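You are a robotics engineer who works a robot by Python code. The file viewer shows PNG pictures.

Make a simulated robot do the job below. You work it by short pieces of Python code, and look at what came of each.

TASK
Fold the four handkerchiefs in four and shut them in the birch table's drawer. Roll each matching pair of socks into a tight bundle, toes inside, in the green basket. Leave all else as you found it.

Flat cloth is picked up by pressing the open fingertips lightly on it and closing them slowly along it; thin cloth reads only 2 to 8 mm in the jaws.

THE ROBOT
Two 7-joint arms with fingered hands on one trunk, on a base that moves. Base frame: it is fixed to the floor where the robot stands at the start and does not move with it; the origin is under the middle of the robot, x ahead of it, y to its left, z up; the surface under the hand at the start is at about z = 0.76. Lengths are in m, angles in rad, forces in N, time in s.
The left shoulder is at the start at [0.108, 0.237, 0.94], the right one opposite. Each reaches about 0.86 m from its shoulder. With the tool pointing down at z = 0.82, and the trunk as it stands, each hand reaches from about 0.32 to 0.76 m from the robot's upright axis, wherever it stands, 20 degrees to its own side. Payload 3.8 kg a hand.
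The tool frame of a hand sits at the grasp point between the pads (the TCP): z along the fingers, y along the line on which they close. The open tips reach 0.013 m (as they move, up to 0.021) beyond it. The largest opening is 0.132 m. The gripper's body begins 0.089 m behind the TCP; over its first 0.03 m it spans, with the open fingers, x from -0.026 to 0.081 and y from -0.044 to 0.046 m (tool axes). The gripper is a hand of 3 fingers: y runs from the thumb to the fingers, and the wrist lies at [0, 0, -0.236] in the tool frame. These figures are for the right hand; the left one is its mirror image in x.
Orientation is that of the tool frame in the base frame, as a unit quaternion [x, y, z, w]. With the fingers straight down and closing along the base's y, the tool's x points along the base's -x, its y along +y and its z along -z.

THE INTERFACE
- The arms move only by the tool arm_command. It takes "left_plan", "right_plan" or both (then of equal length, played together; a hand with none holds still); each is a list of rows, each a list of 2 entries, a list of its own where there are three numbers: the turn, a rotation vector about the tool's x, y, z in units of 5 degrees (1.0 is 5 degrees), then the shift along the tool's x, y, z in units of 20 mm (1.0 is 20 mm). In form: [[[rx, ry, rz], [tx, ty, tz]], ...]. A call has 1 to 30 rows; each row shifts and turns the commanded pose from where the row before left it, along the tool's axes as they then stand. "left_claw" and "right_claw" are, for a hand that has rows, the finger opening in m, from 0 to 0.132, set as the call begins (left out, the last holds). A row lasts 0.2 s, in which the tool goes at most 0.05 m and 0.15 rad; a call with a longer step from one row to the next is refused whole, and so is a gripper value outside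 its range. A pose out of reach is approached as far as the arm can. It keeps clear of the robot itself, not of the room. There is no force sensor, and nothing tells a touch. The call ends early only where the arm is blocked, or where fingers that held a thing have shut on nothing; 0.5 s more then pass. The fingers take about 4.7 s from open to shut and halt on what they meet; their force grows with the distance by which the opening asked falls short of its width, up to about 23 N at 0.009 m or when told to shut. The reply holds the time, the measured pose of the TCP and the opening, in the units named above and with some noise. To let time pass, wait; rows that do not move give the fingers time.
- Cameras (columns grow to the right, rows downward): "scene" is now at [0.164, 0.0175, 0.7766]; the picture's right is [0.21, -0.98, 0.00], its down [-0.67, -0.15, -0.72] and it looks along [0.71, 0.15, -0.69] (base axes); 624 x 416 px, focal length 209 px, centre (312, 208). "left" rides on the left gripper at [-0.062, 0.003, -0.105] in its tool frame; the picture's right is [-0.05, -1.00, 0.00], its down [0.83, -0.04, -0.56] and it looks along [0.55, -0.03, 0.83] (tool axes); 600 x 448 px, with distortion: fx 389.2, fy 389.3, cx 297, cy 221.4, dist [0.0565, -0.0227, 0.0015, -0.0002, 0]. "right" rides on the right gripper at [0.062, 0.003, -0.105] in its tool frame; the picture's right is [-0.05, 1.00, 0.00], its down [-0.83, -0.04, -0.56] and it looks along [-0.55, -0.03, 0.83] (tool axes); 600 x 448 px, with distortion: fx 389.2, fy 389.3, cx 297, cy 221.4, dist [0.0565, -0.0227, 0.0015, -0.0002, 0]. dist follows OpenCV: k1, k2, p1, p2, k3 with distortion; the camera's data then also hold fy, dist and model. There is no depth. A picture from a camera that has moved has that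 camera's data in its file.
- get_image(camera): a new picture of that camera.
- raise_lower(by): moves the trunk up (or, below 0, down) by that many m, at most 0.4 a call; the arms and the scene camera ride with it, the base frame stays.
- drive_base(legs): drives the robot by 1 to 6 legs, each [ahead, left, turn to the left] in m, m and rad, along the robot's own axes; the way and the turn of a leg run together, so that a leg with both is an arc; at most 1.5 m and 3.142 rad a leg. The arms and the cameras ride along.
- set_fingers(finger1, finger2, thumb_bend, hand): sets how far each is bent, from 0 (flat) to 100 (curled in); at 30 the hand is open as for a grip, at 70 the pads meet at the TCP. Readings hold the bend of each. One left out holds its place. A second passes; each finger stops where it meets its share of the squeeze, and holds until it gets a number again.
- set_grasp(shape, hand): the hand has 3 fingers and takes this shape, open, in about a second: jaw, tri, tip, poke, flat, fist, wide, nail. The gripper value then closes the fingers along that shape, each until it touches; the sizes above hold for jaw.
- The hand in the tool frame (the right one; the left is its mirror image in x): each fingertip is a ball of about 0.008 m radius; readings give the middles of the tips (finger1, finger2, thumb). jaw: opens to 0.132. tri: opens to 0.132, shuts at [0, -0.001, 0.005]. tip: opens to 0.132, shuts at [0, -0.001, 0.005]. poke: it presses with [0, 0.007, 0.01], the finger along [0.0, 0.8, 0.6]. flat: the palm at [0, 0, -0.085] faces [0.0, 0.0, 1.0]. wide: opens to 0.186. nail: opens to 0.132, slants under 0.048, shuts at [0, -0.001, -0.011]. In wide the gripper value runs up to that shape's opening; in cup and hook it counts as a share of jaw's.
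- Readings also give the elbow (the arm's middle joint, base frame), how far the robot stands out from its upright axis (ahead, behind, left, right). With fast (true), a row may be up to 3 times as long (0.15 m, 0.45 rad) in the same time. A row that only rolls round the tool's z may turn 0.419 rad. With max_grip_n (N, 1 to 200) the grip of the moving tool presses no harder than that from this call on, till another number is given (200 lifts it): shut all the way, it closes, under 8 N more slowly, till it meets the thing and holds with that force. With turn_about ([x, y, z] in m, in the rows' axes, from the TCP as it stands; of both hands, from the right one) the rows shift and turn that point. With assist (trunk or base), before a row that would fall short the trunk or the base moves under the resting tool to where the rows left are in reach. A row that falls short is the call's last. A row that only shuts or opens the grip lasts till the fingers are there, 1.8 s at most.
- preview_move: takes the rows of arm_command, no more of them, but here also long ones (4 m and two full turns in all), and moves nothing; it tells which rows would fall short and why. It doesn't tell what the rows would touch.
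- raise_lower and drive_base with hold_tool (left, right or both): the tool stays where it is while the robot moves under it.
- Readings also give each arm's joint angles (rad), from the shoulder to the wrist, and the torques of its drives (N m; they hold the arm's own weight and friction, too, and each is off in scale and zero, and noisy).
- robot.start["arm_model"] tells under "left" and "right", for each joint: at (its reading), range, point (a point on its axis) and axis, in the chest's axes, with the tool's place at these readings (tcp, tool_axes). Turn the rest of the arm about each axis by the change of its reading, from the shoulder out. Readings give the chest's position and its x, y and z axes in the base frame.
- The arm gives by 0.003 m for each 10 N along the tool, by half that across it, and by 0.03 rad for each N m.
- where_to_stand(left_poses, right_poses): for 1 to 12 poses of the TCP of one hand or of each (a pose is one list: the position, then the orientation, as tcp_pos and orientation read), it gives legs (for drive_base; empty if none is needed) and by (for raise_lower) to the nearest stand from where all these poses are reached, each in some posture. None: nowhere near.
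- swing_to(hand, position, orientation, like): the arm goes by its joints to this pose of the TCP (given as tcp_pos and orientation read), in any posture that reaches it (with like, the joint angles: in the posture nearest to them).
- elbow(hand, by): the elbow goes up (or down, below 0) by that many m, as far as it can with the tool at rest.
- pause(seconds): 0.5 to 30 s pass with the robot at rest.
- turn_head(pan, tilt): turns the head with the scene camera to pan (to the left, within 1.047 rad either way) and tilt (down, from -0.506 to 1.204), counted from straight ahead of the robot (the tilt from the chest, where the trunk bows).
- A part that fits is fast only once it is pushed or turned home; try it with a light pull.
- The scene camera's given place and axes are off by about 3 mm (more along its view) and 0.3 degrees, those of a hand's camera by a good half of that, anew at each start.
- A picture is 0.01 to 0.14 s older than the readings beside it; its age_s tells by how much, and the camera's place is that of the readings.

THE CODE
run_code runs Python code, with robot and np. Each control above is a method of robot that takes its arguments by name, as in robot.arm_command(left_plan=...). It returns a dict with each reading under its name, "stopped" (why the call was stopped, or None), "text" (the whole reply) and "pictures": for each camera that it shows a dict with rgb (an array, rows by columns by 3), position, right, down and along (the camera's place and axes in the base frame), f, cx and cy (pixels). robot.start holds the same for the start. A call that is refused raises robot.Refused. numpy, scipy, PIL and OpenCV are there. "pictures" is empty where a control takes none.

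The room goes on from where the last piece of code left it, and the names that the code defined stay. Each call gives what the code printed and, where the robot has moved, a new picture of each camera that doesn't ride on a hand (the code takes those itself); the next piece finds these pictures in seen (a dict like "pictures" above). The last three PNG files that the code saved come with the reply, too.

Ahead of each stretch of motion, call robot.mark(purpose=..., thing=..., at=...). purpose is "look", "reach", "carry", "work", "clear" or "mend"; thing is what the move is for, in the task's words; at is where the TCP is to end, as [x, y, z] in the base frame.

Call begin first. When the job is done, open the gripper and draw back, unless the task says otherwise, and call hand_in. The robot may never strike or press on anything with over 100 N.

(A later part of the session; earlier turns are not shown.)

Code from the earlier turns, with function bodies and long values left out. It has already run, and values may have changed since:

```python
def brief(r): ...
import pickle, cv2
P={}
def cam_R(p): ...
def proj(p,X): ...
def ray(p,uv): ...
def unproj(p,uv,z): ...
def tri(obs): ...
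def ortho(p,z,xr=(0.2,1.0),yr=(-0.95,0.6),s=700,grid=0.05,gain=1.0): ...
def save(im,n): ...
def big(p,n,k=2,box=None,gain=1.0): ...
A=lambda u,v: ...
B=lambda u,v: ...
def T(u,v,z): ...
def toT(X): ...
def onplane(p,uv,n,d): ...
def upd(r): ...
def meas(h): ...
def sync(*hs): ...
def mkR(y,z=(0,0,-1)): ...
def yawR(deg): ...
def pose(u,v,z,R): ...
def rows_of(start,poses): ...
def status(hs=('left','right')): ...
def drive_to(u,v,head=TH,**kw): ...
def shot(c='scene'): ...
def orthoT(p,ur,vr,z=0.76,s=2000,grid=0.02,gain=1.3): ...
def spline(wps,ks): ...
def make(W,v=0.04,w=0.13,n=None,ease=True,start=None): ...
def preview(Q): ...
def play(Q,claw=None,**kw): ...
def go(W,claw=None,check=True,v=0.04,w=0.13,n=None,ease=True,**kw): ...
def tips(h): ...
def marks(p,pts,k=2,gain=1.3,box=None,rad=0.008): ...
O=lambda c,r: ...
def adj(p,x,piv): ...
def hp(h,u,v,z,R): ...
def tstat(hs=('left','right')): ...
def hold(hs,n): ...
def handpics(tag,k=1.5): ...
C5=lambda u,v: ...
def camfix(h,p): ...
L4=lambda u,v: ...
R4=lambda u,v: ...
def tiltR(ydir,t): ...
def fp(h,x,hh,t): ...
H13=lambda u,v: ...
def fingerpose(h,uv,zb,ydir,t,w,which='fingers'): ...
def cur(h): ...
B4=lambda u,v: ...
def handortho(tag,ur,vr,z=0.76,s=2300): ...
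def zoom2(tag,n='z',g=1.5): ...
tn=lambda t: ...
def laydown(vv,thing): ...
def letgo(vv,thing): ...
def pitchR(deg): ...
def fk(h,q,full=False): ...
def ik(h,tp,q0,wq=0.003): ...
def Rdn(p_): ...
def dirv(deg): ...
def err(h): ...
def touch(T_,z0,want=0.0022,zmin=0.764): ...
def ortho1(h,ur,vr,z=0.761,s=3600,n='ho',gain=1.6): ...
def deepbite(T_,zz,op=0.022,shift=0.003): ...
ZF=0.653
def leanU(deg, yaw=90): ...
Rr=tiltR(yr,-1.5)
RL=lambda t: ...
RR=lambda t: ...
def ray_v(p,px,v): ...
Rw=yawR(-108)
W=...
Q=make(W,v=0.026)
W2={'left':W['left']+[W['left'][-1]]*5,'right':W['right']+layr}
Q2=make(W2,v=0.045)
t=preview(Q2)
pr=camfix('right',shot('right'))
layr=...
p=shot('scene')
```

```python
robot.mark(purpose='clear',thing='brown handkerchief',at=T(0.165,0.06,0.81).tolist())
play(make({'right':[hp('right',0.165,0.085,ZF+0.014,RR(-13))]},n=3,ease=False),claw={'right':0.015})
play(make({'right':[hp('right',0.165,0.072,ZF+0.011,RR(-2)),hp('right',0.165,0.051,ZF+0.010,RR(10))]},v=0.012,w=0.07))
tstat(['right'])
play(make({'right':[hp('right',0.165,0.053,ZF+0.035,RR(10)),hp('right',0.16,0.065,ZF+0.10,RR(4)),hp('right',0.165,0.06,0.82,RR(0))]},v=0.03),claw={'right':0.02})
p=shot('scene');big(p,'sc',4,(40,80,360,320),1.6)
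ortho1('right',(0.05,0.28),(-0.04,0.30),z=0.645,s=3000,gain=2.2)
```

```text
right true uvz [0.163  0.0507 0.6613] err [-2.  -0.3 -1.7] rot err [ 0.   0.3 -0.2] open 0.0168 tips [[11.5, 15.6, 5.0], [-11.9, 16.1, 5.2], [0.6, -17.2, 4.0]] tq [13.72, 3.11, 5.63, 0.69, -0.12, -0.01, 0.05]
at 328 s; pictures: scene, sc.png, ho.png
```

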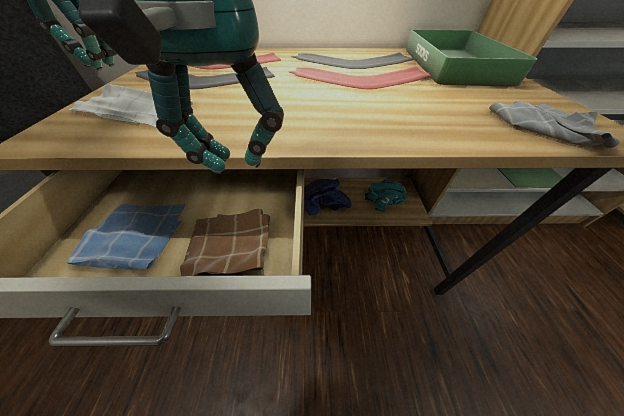

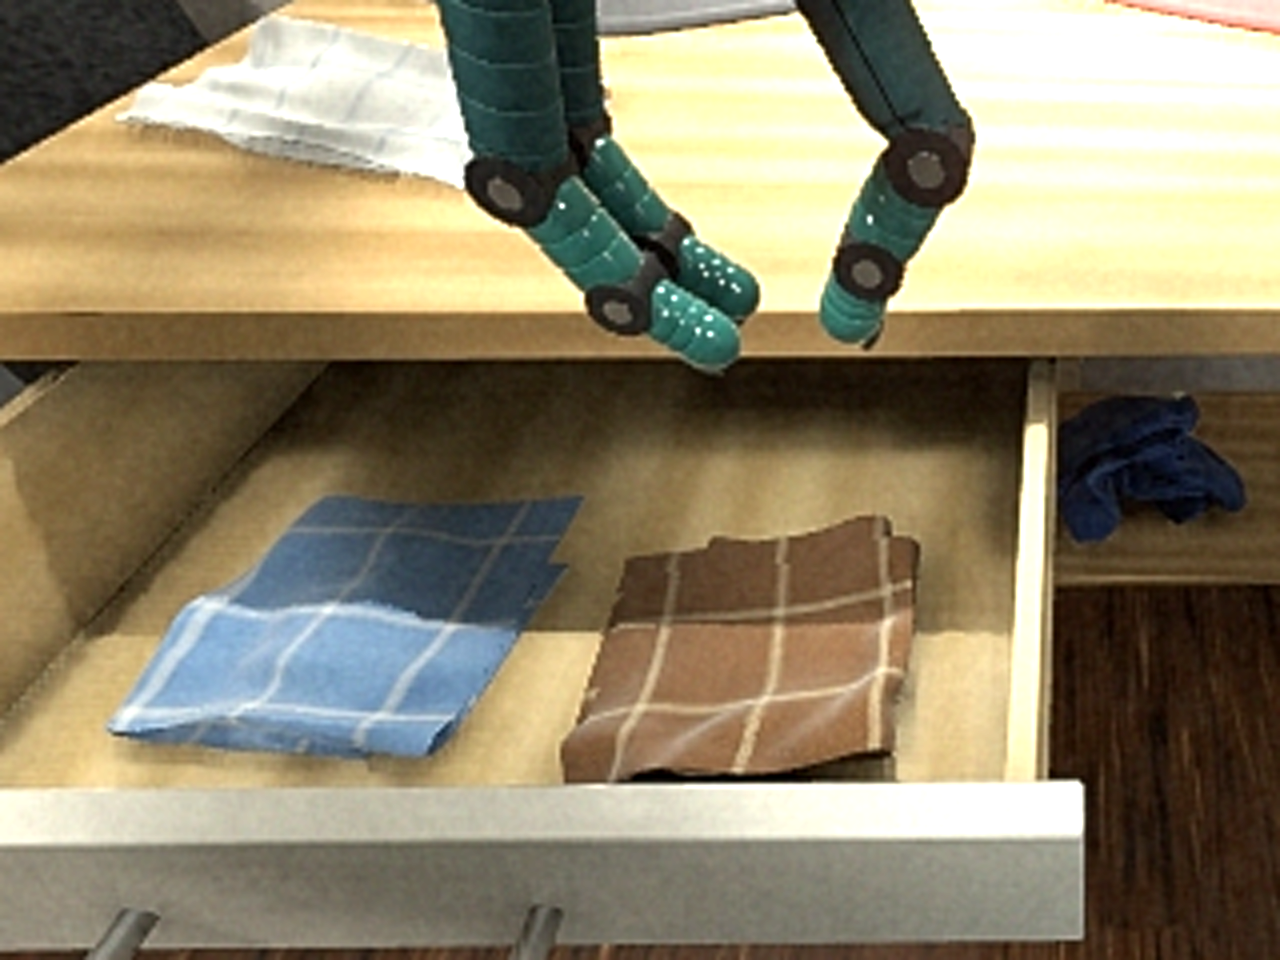

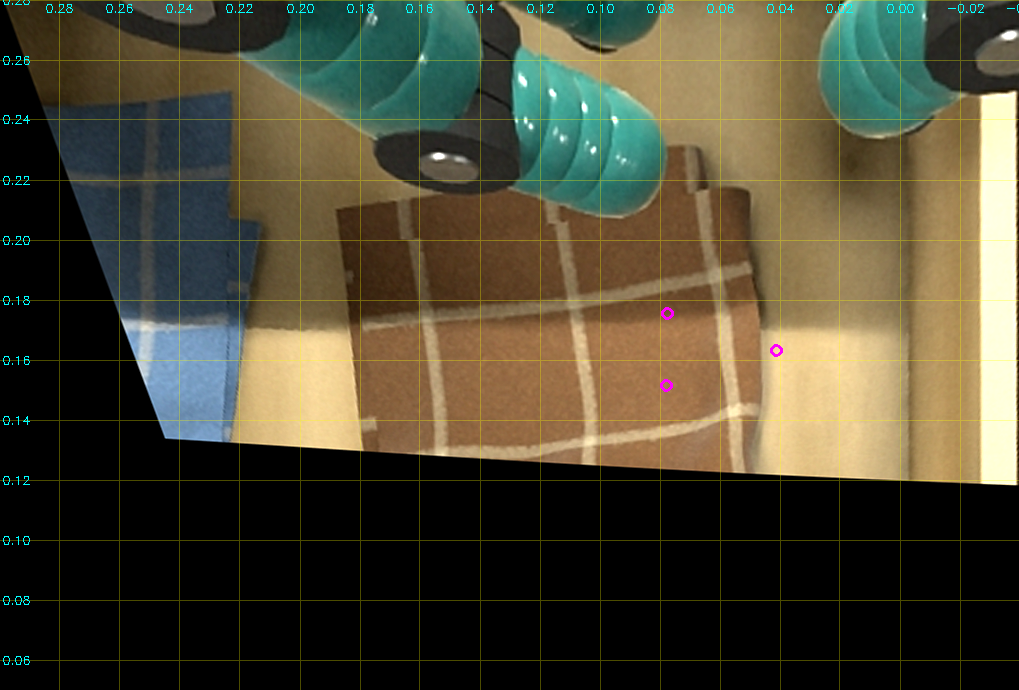

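```python
yw=dirv(-108);Rw=tiltR(yw,-1.5)
c0=np.array([0.419,0.3505]);c1=c0-0.0065*yw
robot.mark(purpose='reach',thing='white handkerchief',at=T(*c1,0.772).tolist())
W={'left':[hp('left',0.412,0.358,0.83,Rw),hp('left',*c1,0.805,Rw),hp('left',*c1,0.785,Rw)],
   'right':[hp('right',0.19,-0.05,0.865,RR(0)),hp('right',0.26,-0.28,0.90,RR(0)),hp('right',0.31,-0.46,0.91,RR(0))]}
r=go(W,v=0.04)
if r is not None:
    ortho1('left',(0.34,0.50),(0.26,0.44),z=0.763,s=5000,gain=1.2,n='o')
    big(shot('right'),'l',2,gain=1.5)
    ortho1('right',(0.22,0.5),(-0.66,-0.32),z=0.765,s=3000,gain=1.5)
    tstat()
```

```text
left true uvz [0.4214 0.3566 0.7865] err [ 0.4 -0.1  1.5] rot err [ 0.1 -0.   0.1] open 0.0196 tips [[-12.2, 17.9, 5.4], [11.8, 18.1, 6.4], [0.4, -18.2, 4.1]] tq [15.44, 7.55, 4.12, 1.78, 0.1, -0.06, 0.04]
right true uvz [ 0.3098 -0.4594  0.9084] err [-0.2  0.6 -1.6] rot err [-0.1  0.6 -0. ] open 0.0204 tips [[12.1, 18.1, 5.4], [-12.0, 17.9, 5.4], [0.2, -18.3, 4.3]] tq [10.64, 4.85, 6.68, -1.16, -0.13, 0.11, 0.05]
at 332 s; pictures: scene, o.png, l.png, ho.png
```

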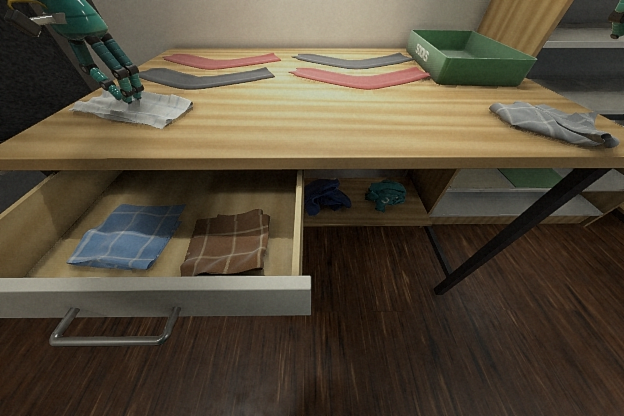

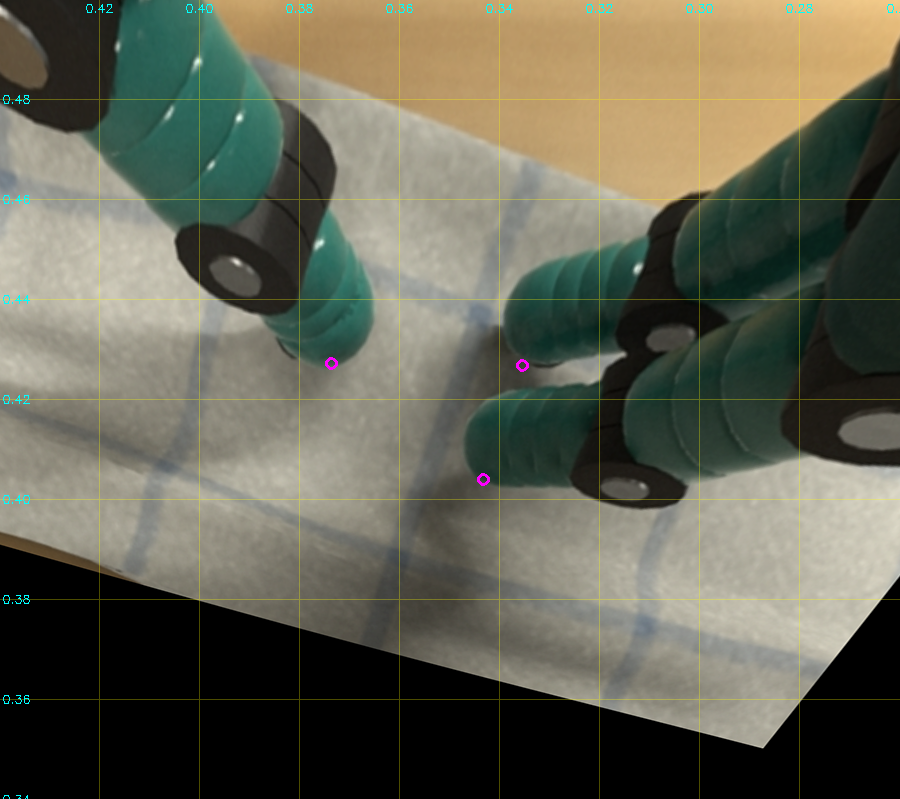

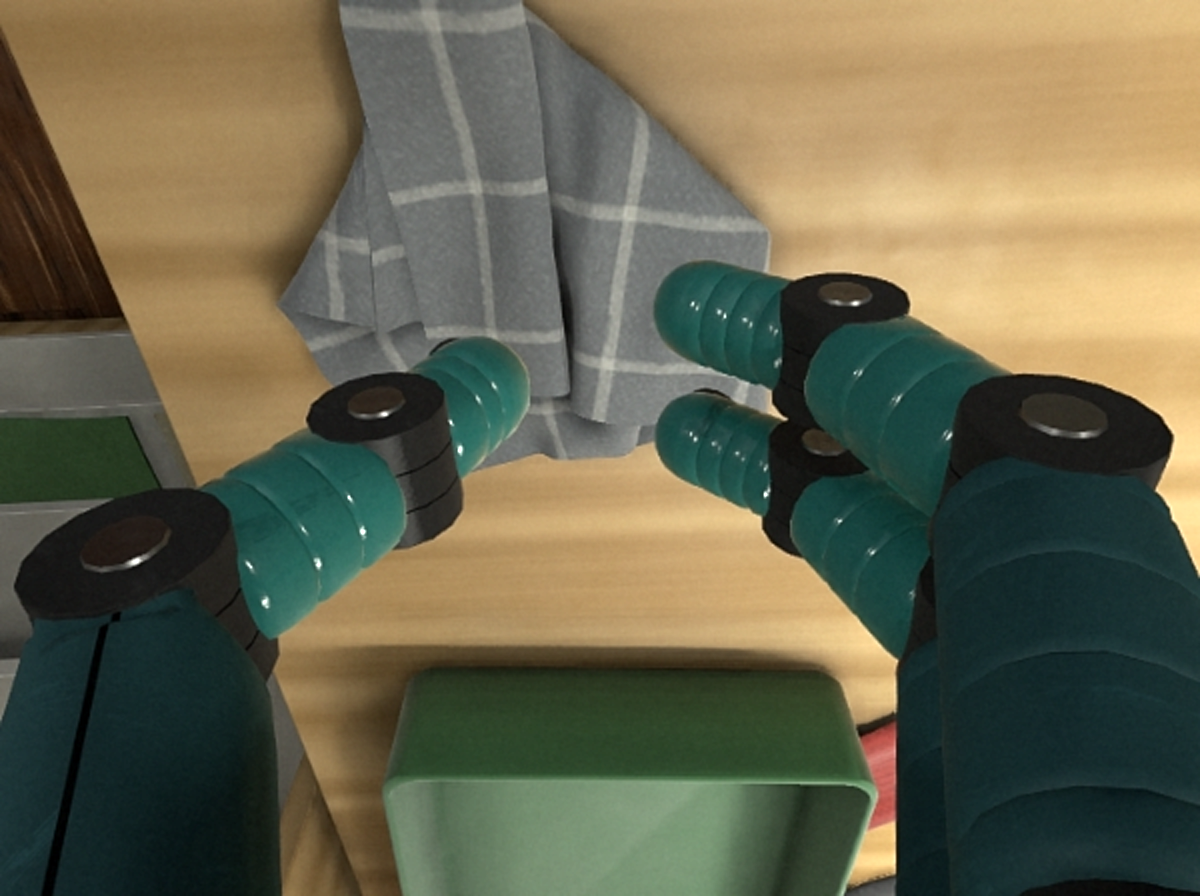

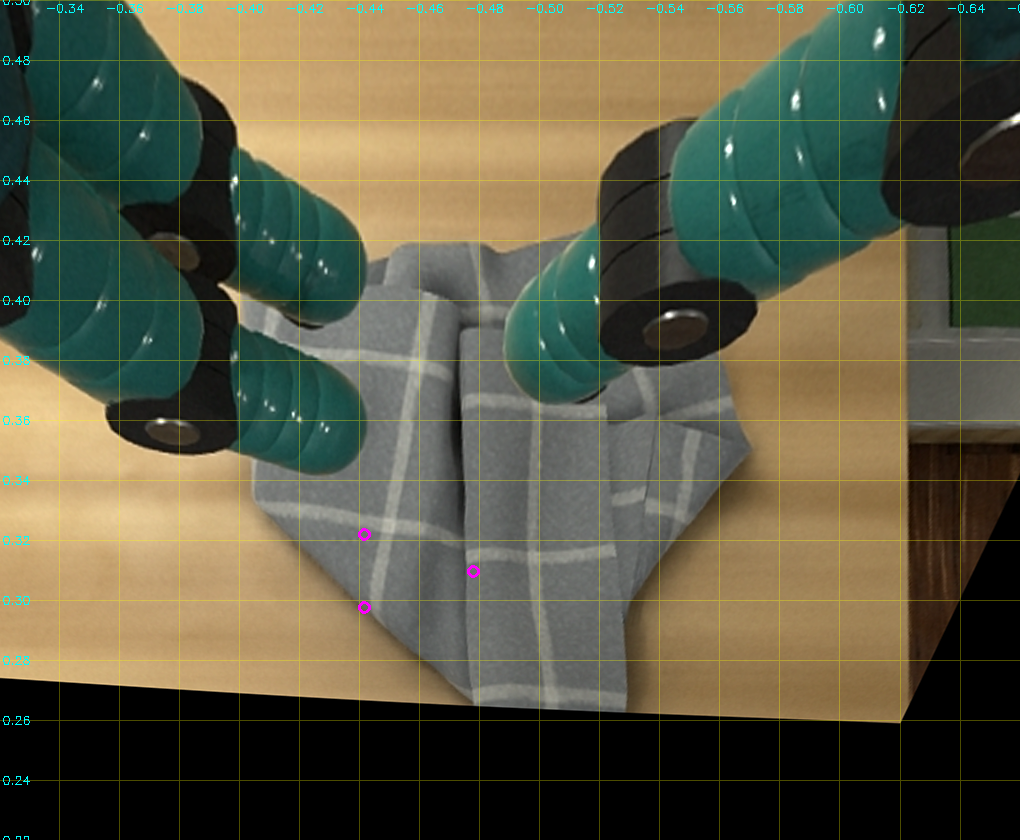

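```python
P['greytop']=camfix('right',shot('right'))
robot.mark(purpose='work',thing='white handkerchief',at=T(*c1,0.771).tolist())
zl=0.7702
go({'left':[hp('left',*c1,0.777,Rw),hp('left',*c1,zl,Rw)]},n=3,check=False)
tstat(['left']);a=shot('left')
go({'left':[hp('left',*(c1-0.009*yw),zl,Rw)]},claw={'left':0.003},n=4,ease=False,check=False)
tstat(['left']);b=shot('left')
save(np.clip(cv2.resize(np.hstack([a['rgb'],b['rgb']]),None,fx=1.3,fy=1.3,interpolation=cv2.INTER_CUBIC)*1.3,0,255).astype(np.uint8),'bite')
ortho1('left',(0.34,0.52),(0.24,0.48),z=0.763,s=4000,gain=1.2,n='o')
```

```text
left true uvz [0.4214 0.3569 0.7733] err [0.4 0.2 3.1] rot err [ 0.1 -0.   0.1] open 0.0198 tips [[-12.2, 17.9, 5.4], [11.5, 17.1, 5.4], [0.4, -18.2, 4.1]] tq [13.56, 5.94, 3.47, 1.57, 0.12, 0.11, 0.03]
left true uvz [0.4242 0.3647 0.7717] err [ 0.4 -0.5  1.5] rot err [-0.1 -0.1  0.1] open 0.0054 tips [[-12.5, 5.7, 3.1], [11.8, 7.3, 2.9], [0.0, -5.5, 0.8]] tq [14.77, 7.55, 3.71, 1.4, 0.05, 0.03, 0.0]
at 334 s; pictures: scene, bite.png, o.png
```

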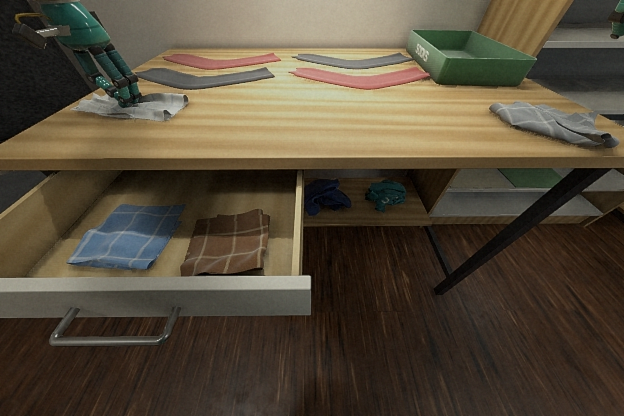

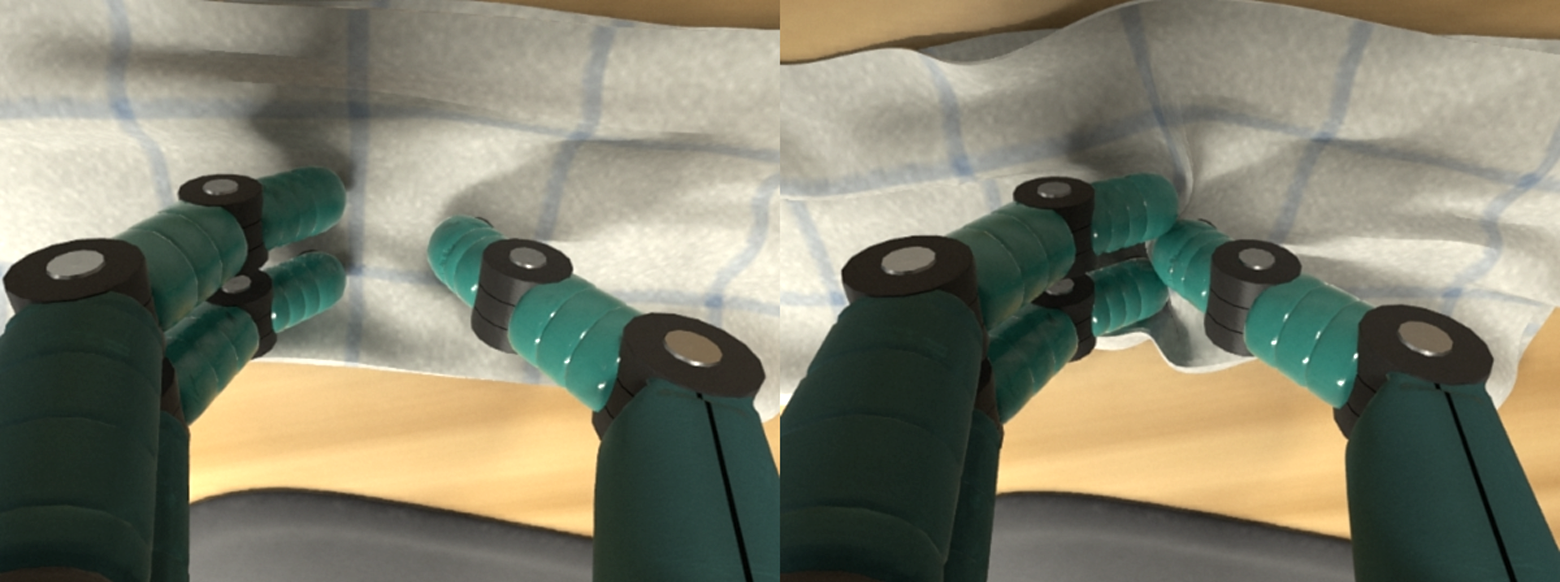

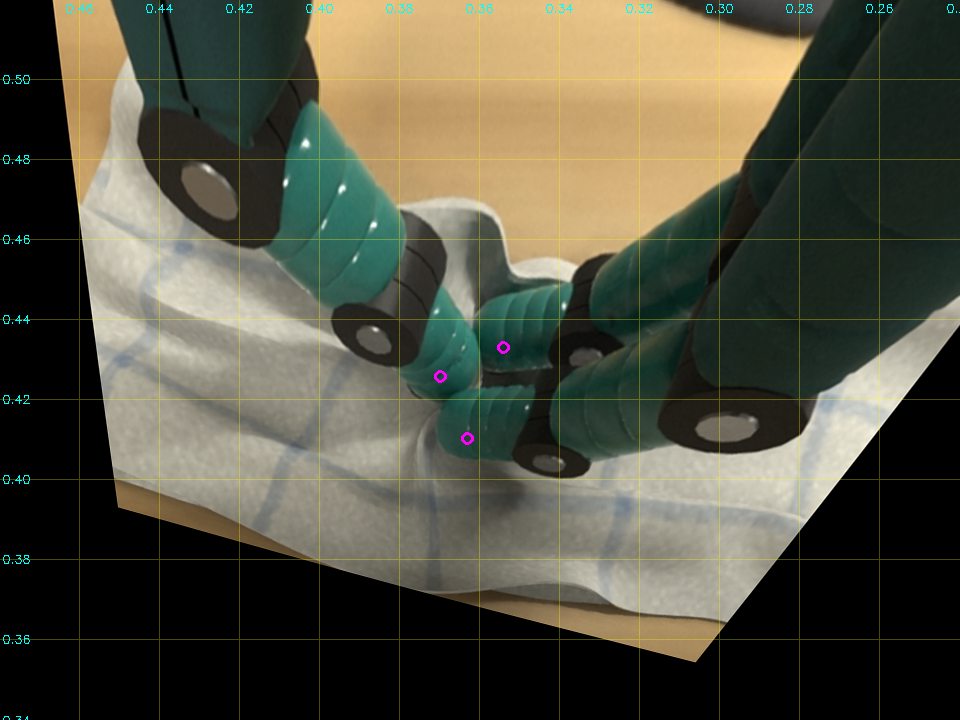

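```python
yw=dirv(-104);Rw=tiltR(yw,0.0)
robot.mark(purpose='reach',thing='white handkerchief',at=T(0.418,0.356,0.783).tolist())
go({'left':[hp('left',*cur('left')[:2],zl+0.007,Rw)]},n=1,check=False)
go({'left':[hp('left',0.418,0.356,0.783,Rw)]},claw={'left':0.05},n=8,check=False)
tstat(['left'])
big(shot('left'),'l',1.5,gain=1.3)
ortho1('left',(0.34,0.52),(0.24,0.48),z=0.763,s=4000,gain=1.2,n='o')
```

```text
left true uvz [0.4187 0.355  0.7843] err [ 0.7 -1.   1.3] rot err [0.1 0.4 0.1] open 0.0496 tips [[-12.0, 33.0, 5.2], [11.8, 33.5, 4.7], [0.1, -33.9, 3.7]] tq [15.42, 6.82, 4.35, 1.43, 0.05, -0.01, 0.06]
at 338 s; pictures: scene, l.png, o.png
```

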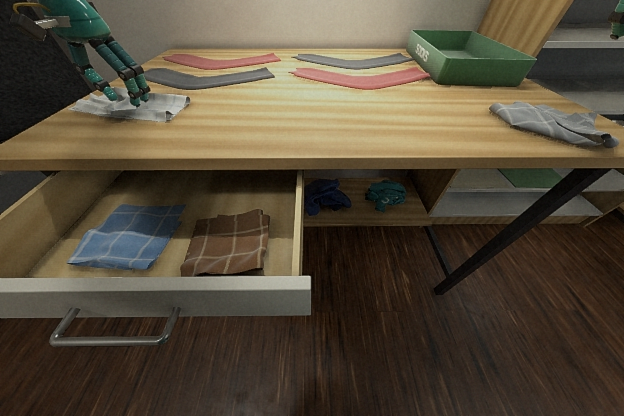

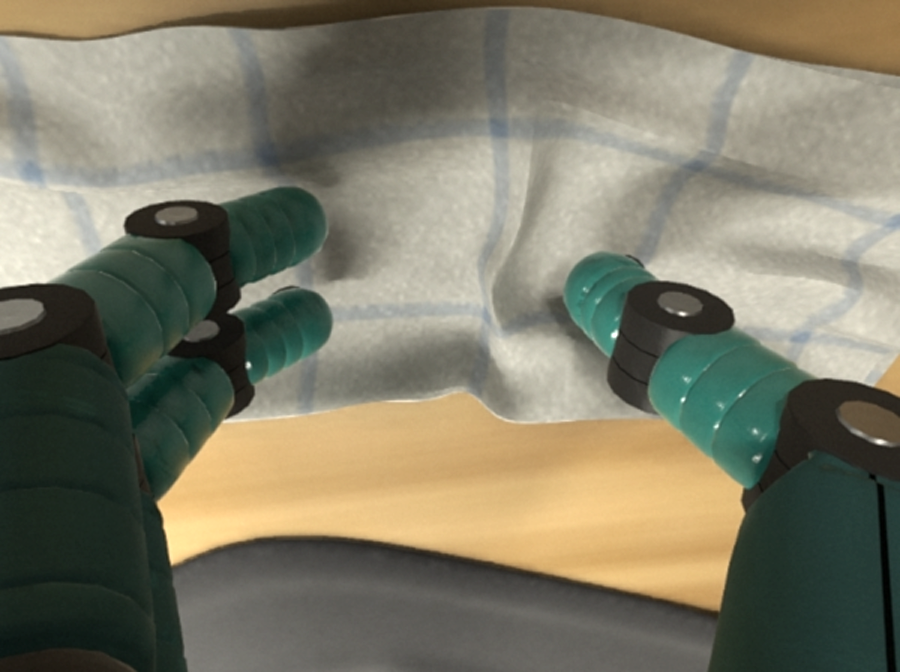

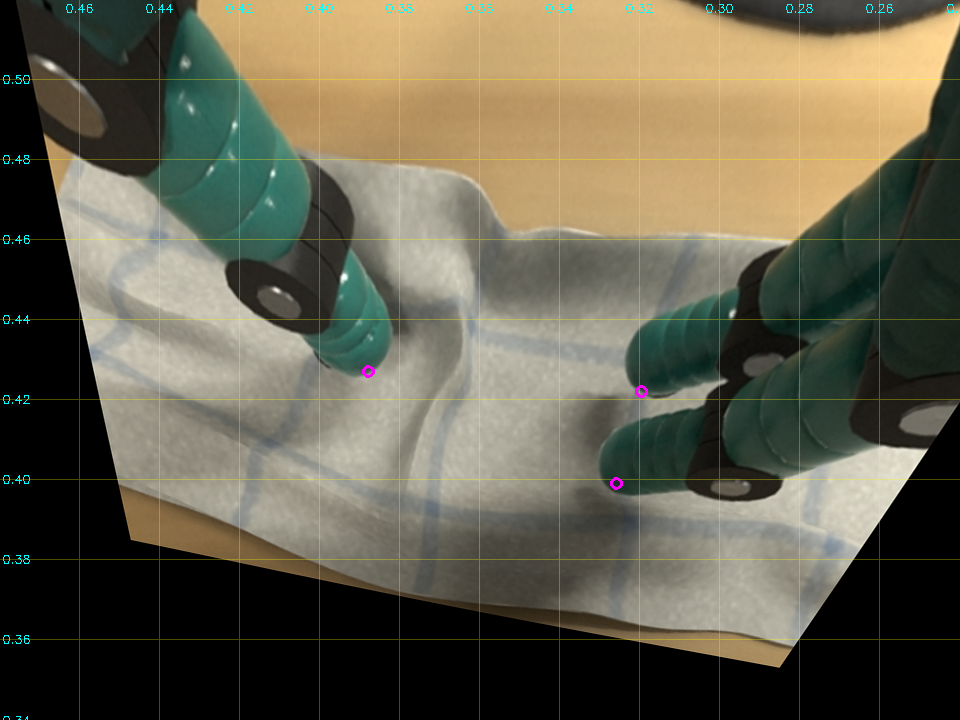

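```python
Rw=tiltR(yw,1.0);cw=np.array([0.418,0.360])
robot.mark(purpose='work',thing='white handkerchief',at=T(*cw,0.771).tolist())
go({'left':[hp('left',*cw,0.777,Rw),hp('left',*cw,0.7702,Rw)]},n=3,check=False)
tstat(['left']);a=shot('left')
go({'left':[hp('left',*cw,0.7702,Rw)]},claw={'left':0.002},n=10,ease=False,check=False)
tstat(['left']);b=shot('left')
save(np.clip(cv2.resize(np.hstack([a['rgb'],b['rgb']]),None,fx=1.3,fy=1.3,interpolation=cv2.INTER_CUBIC)*1.3,0,255).astype(np.uint8),'bite')
big(shot('scene'),'sc',7,(50,40,230,150))
```

```text
left true uvz [0.4186 0.3592 0.7734] err [ 0.6 -0.8  3.2] rot err [-0.2  0.3  0.1] open 0.0498 tips [[-12.0, 33.0, 5.2], [11.8, 33.5, 4.7], [0.1, -33.9, 3.7]] tq [13.11, 6.19, 3.74, 0.91, 0.02, 0.03, 0.02]
left true uvz [0.419  0.3591 0.7743] err [ 1.  -0.9  4.1] rot err [-0.1  0.4  0.2] open 0.0 tips [[-12.1, 5.0, 4.3], [12.1, 5.9, 5.4], [-0.2, -8.4, 4.2]] tq [12.69, 6.34, 3.34, 1.22, 0.07, -0.07, 0.05]
at 343 s; pictures: scene, bite.png, sc.png
```

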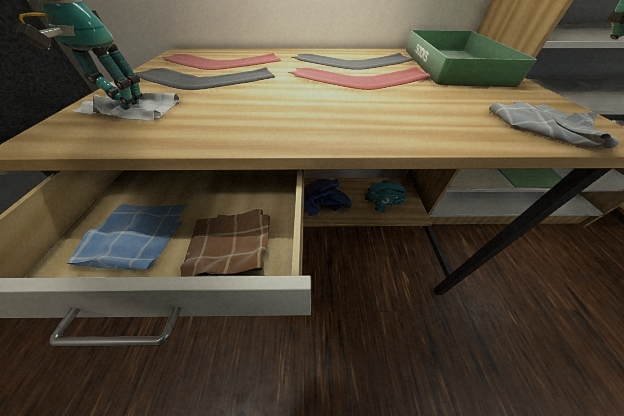

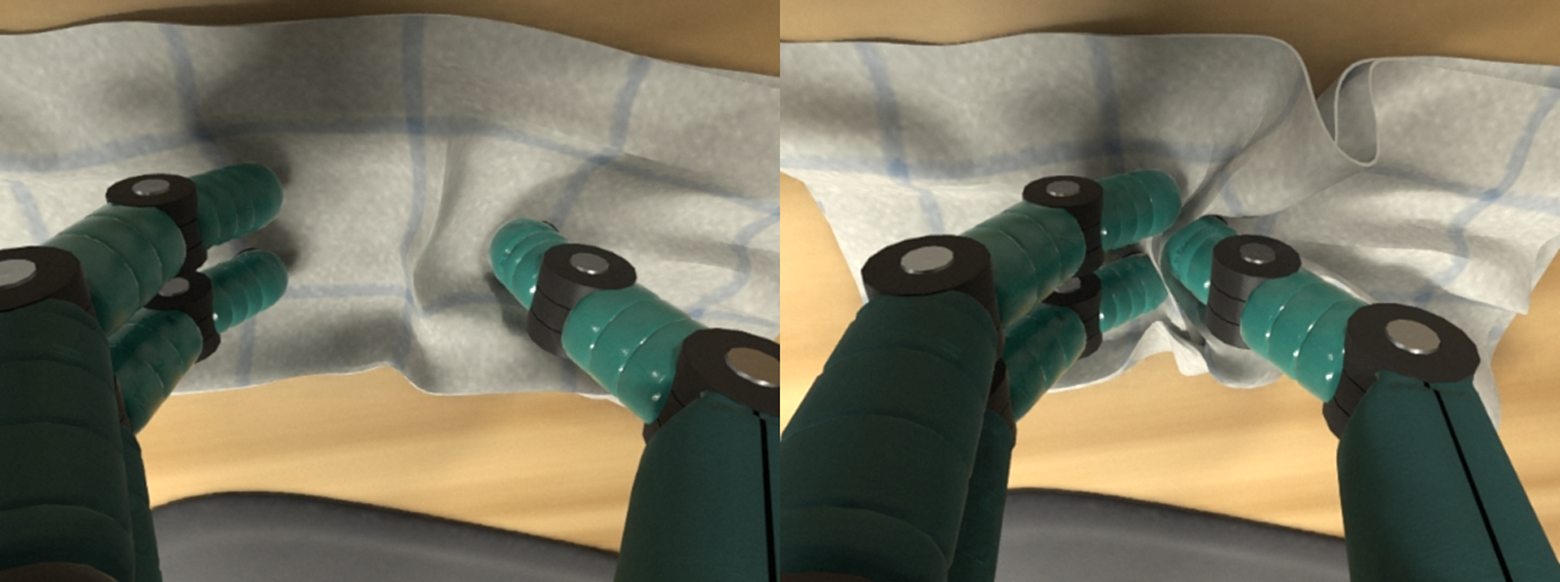

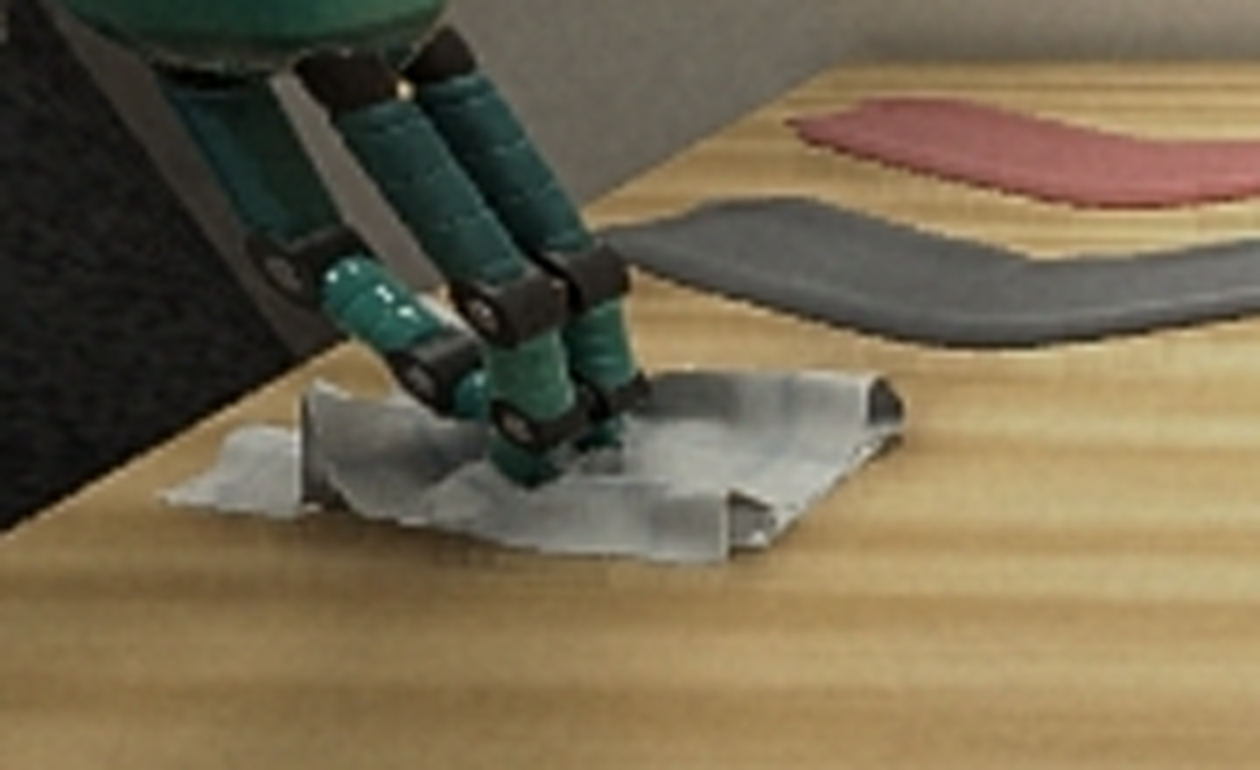

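```python
big(b,'z',4,(170,10,560,320),1.4)
ortho1('left',(0.34,0.52),(0.24,0.48),z=0.765,s=4000,gain=1.3,n='o')
```

```text
at 343 s; pictures: z.png, o.png
```

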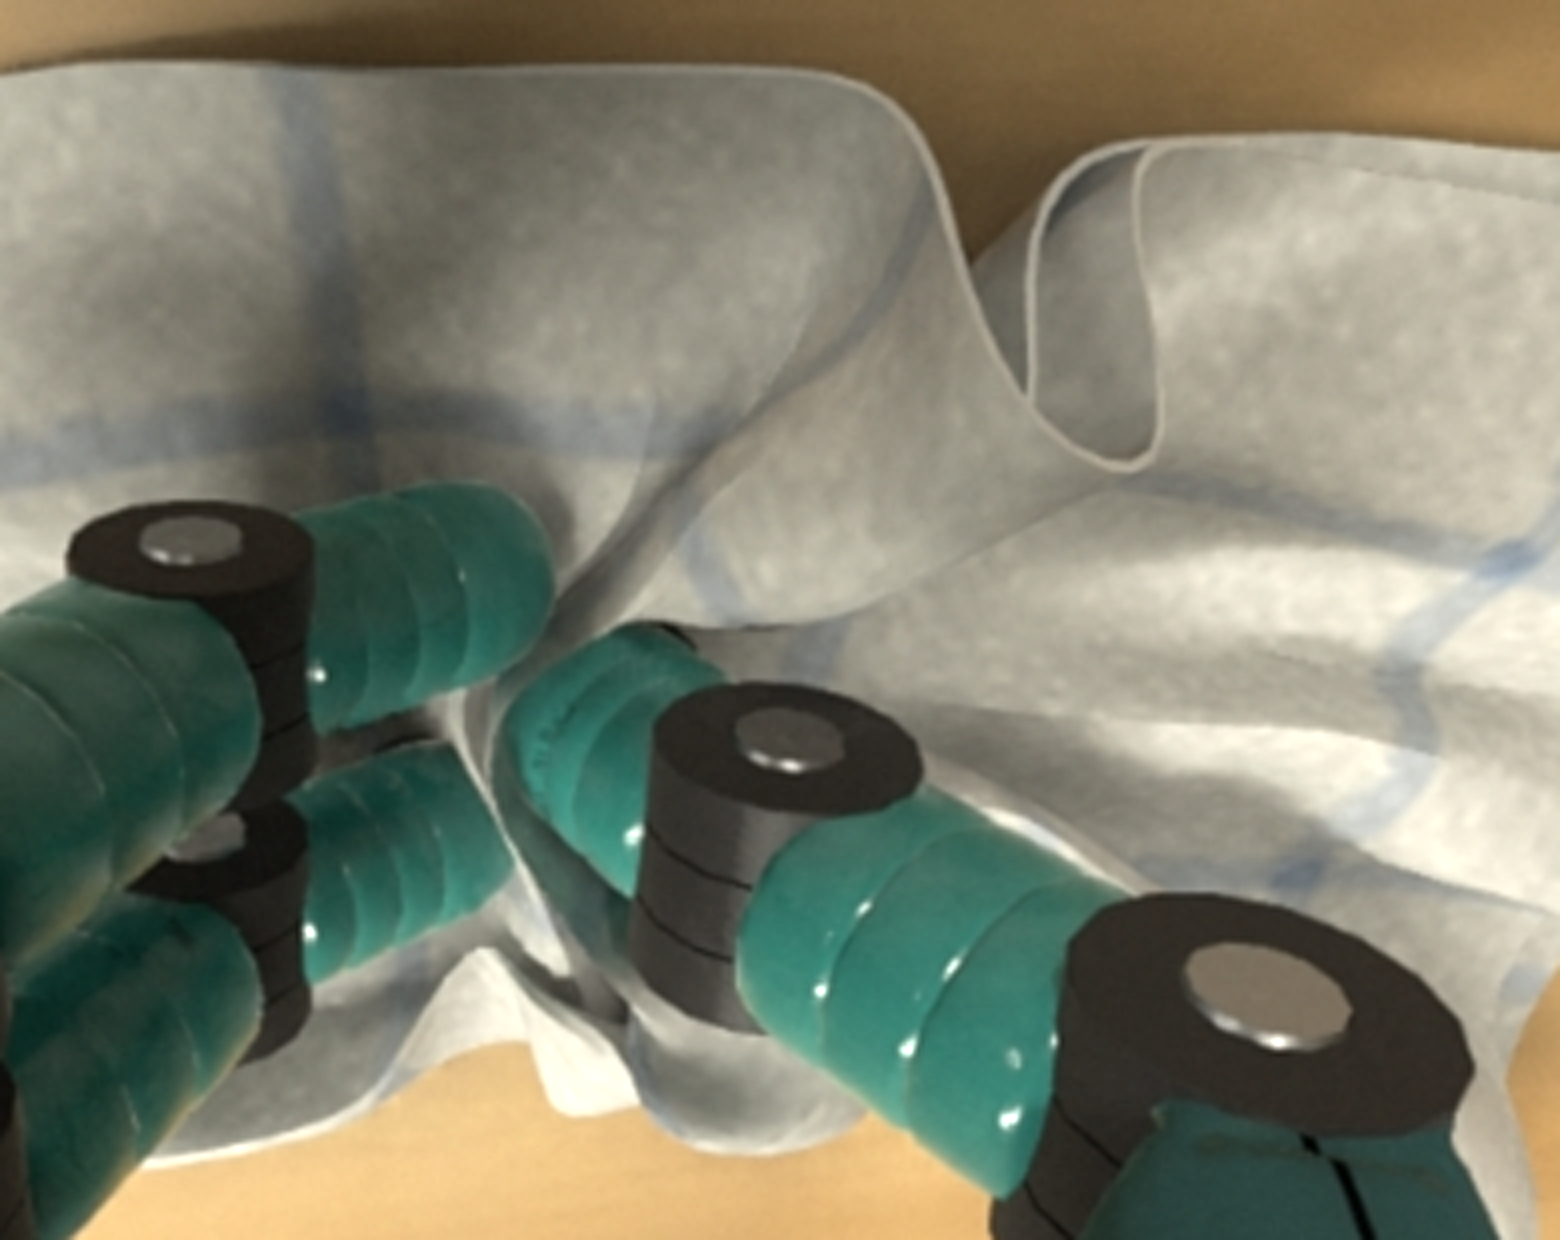

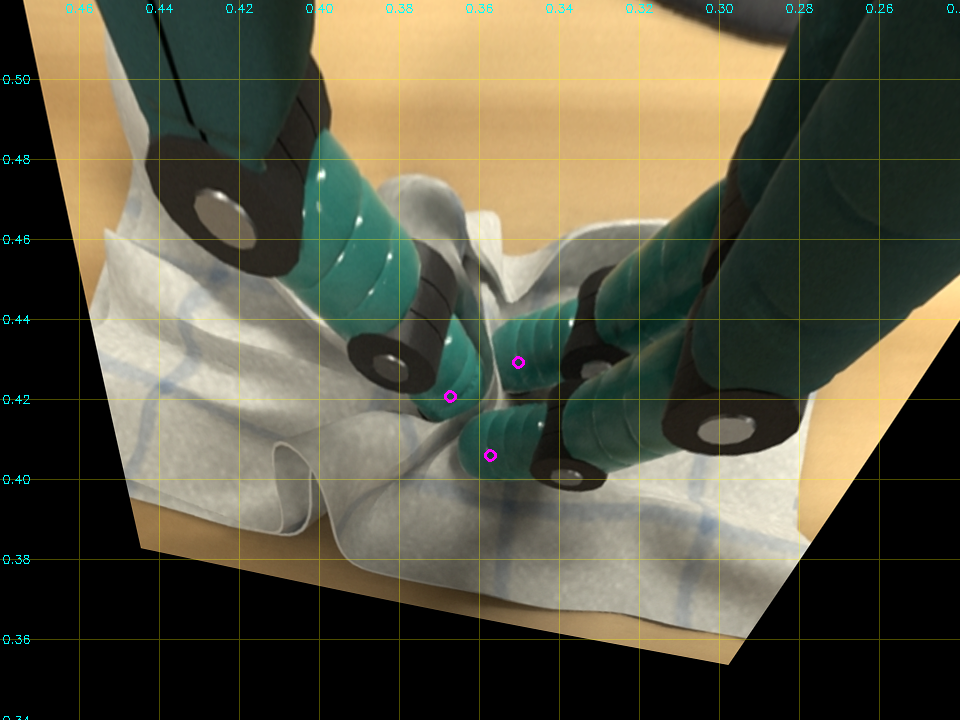

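```python
robot.mark(purpose='carry',thing='white handkerchief',at=T(*cw,0.83).tolist())
go({'left':[hp('left',*cw,0.83,Rw)]},v=0.012)
tstat(['left'])
big(shot('left'),'l',2,gain=1.3)
big(shot('scene'),'sc',7,(40,30,220,150))
```

```text
left true uvz [0.418  0.3595 0.832 ] err [ 0.  -0.5  2. ] rot err [-0.1  0.3  0.1] open 0.0 tips [[-12.1, 5.0, 4.3], [12.1, 5.9, 5.4], [0.2, -7.3, 4.3]] tq [15.24, 6.88, 4.65, 1.43, 0.11, -0.09, 0.05]
at 345 s; pictures: scene, l.png, sc.png
```

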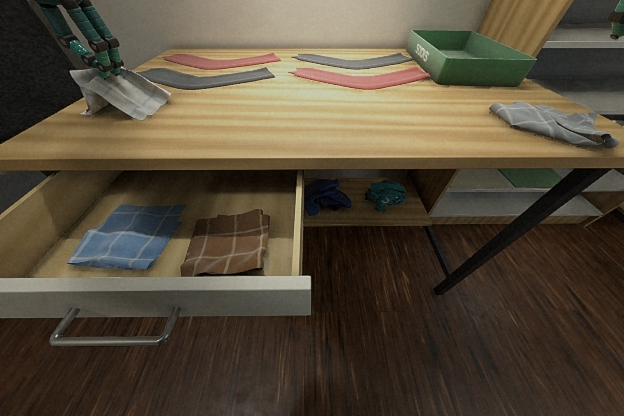

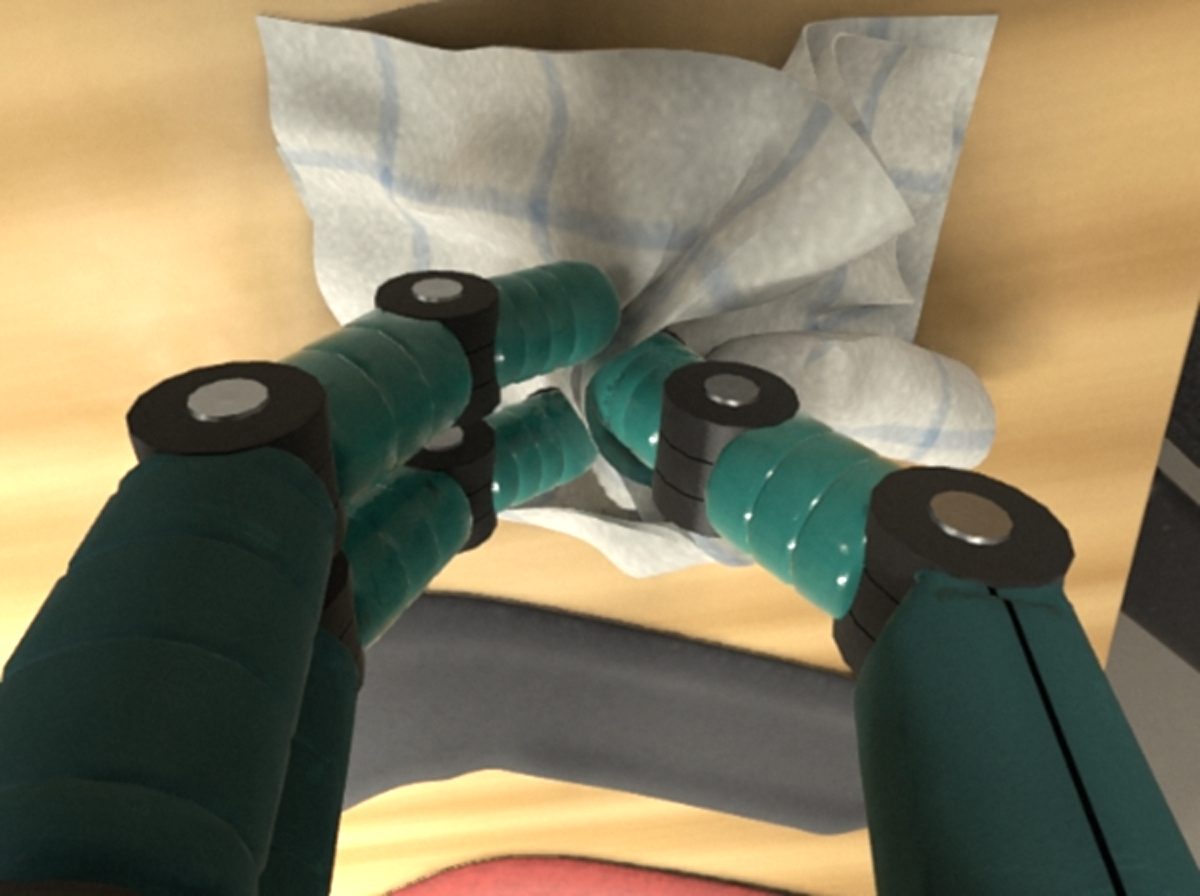

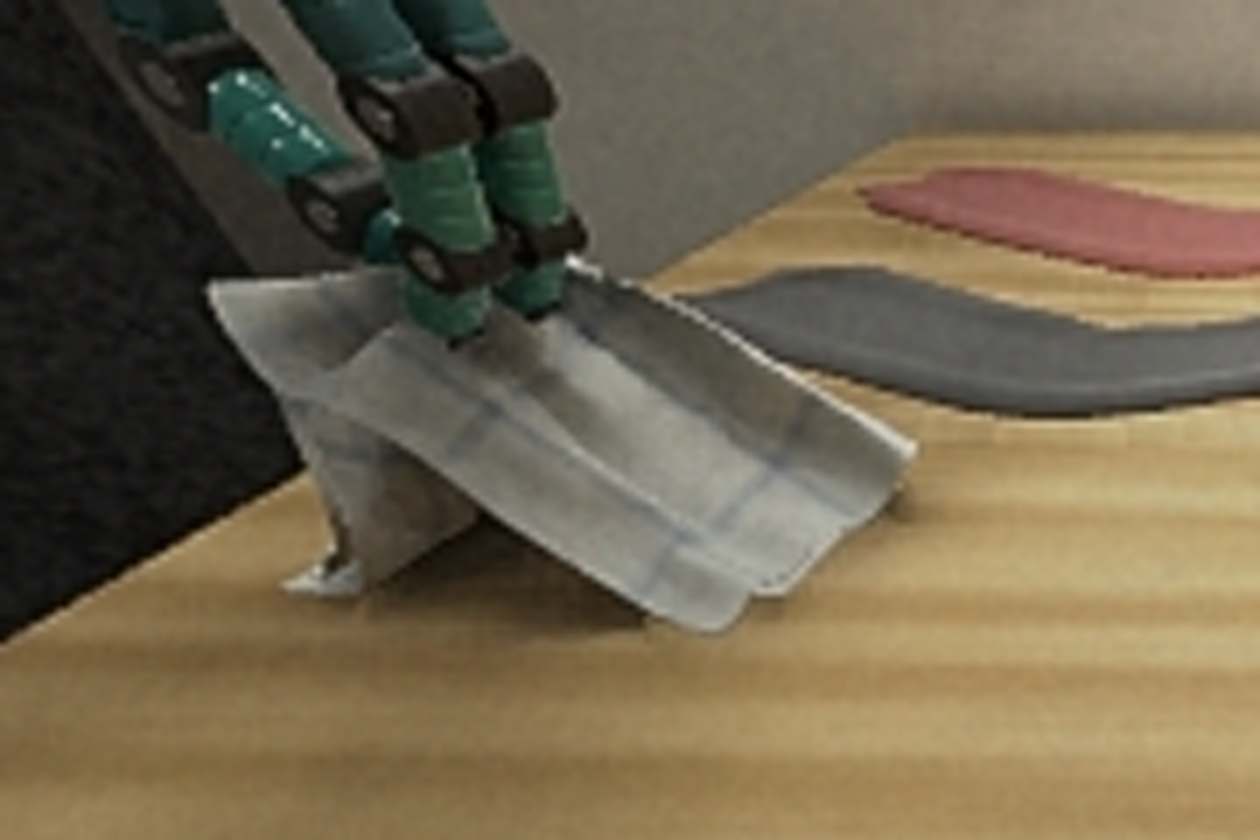

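```python
robot.mark(purpose='carry',thing='white handkerchief',at=T(0.33,0.22,0.905).tolist())
go({'left':[hp('left',0.412,0.35,0.885,Rw),hp('left',0.38,0.29,0.905,yawR(-97)),hp('left',0.33,0.22,0.905,RL(0))]},v=0.018)
tstat(['left'])
big(shot('left'),'l',2,gain=1.3)
big(shot('scene'),'sc',7,(40,0,240,150))
```

```text
left true uvz [0.3299 0.2192 0.9064] err [-0.1 -0.8  1.4] rot err [0.  0.1 0.1] open 0.0 tips [[-12.1, 5.0, 4.3], [12.1, 5.9, 5.4], [0.2, -7.3, 4.3]] tq [13.18, 5.28, 6.19, 0.91, 0.17, -0.09, -0.01]
at 349 s; pictures: scene, l.png, sc.png
```

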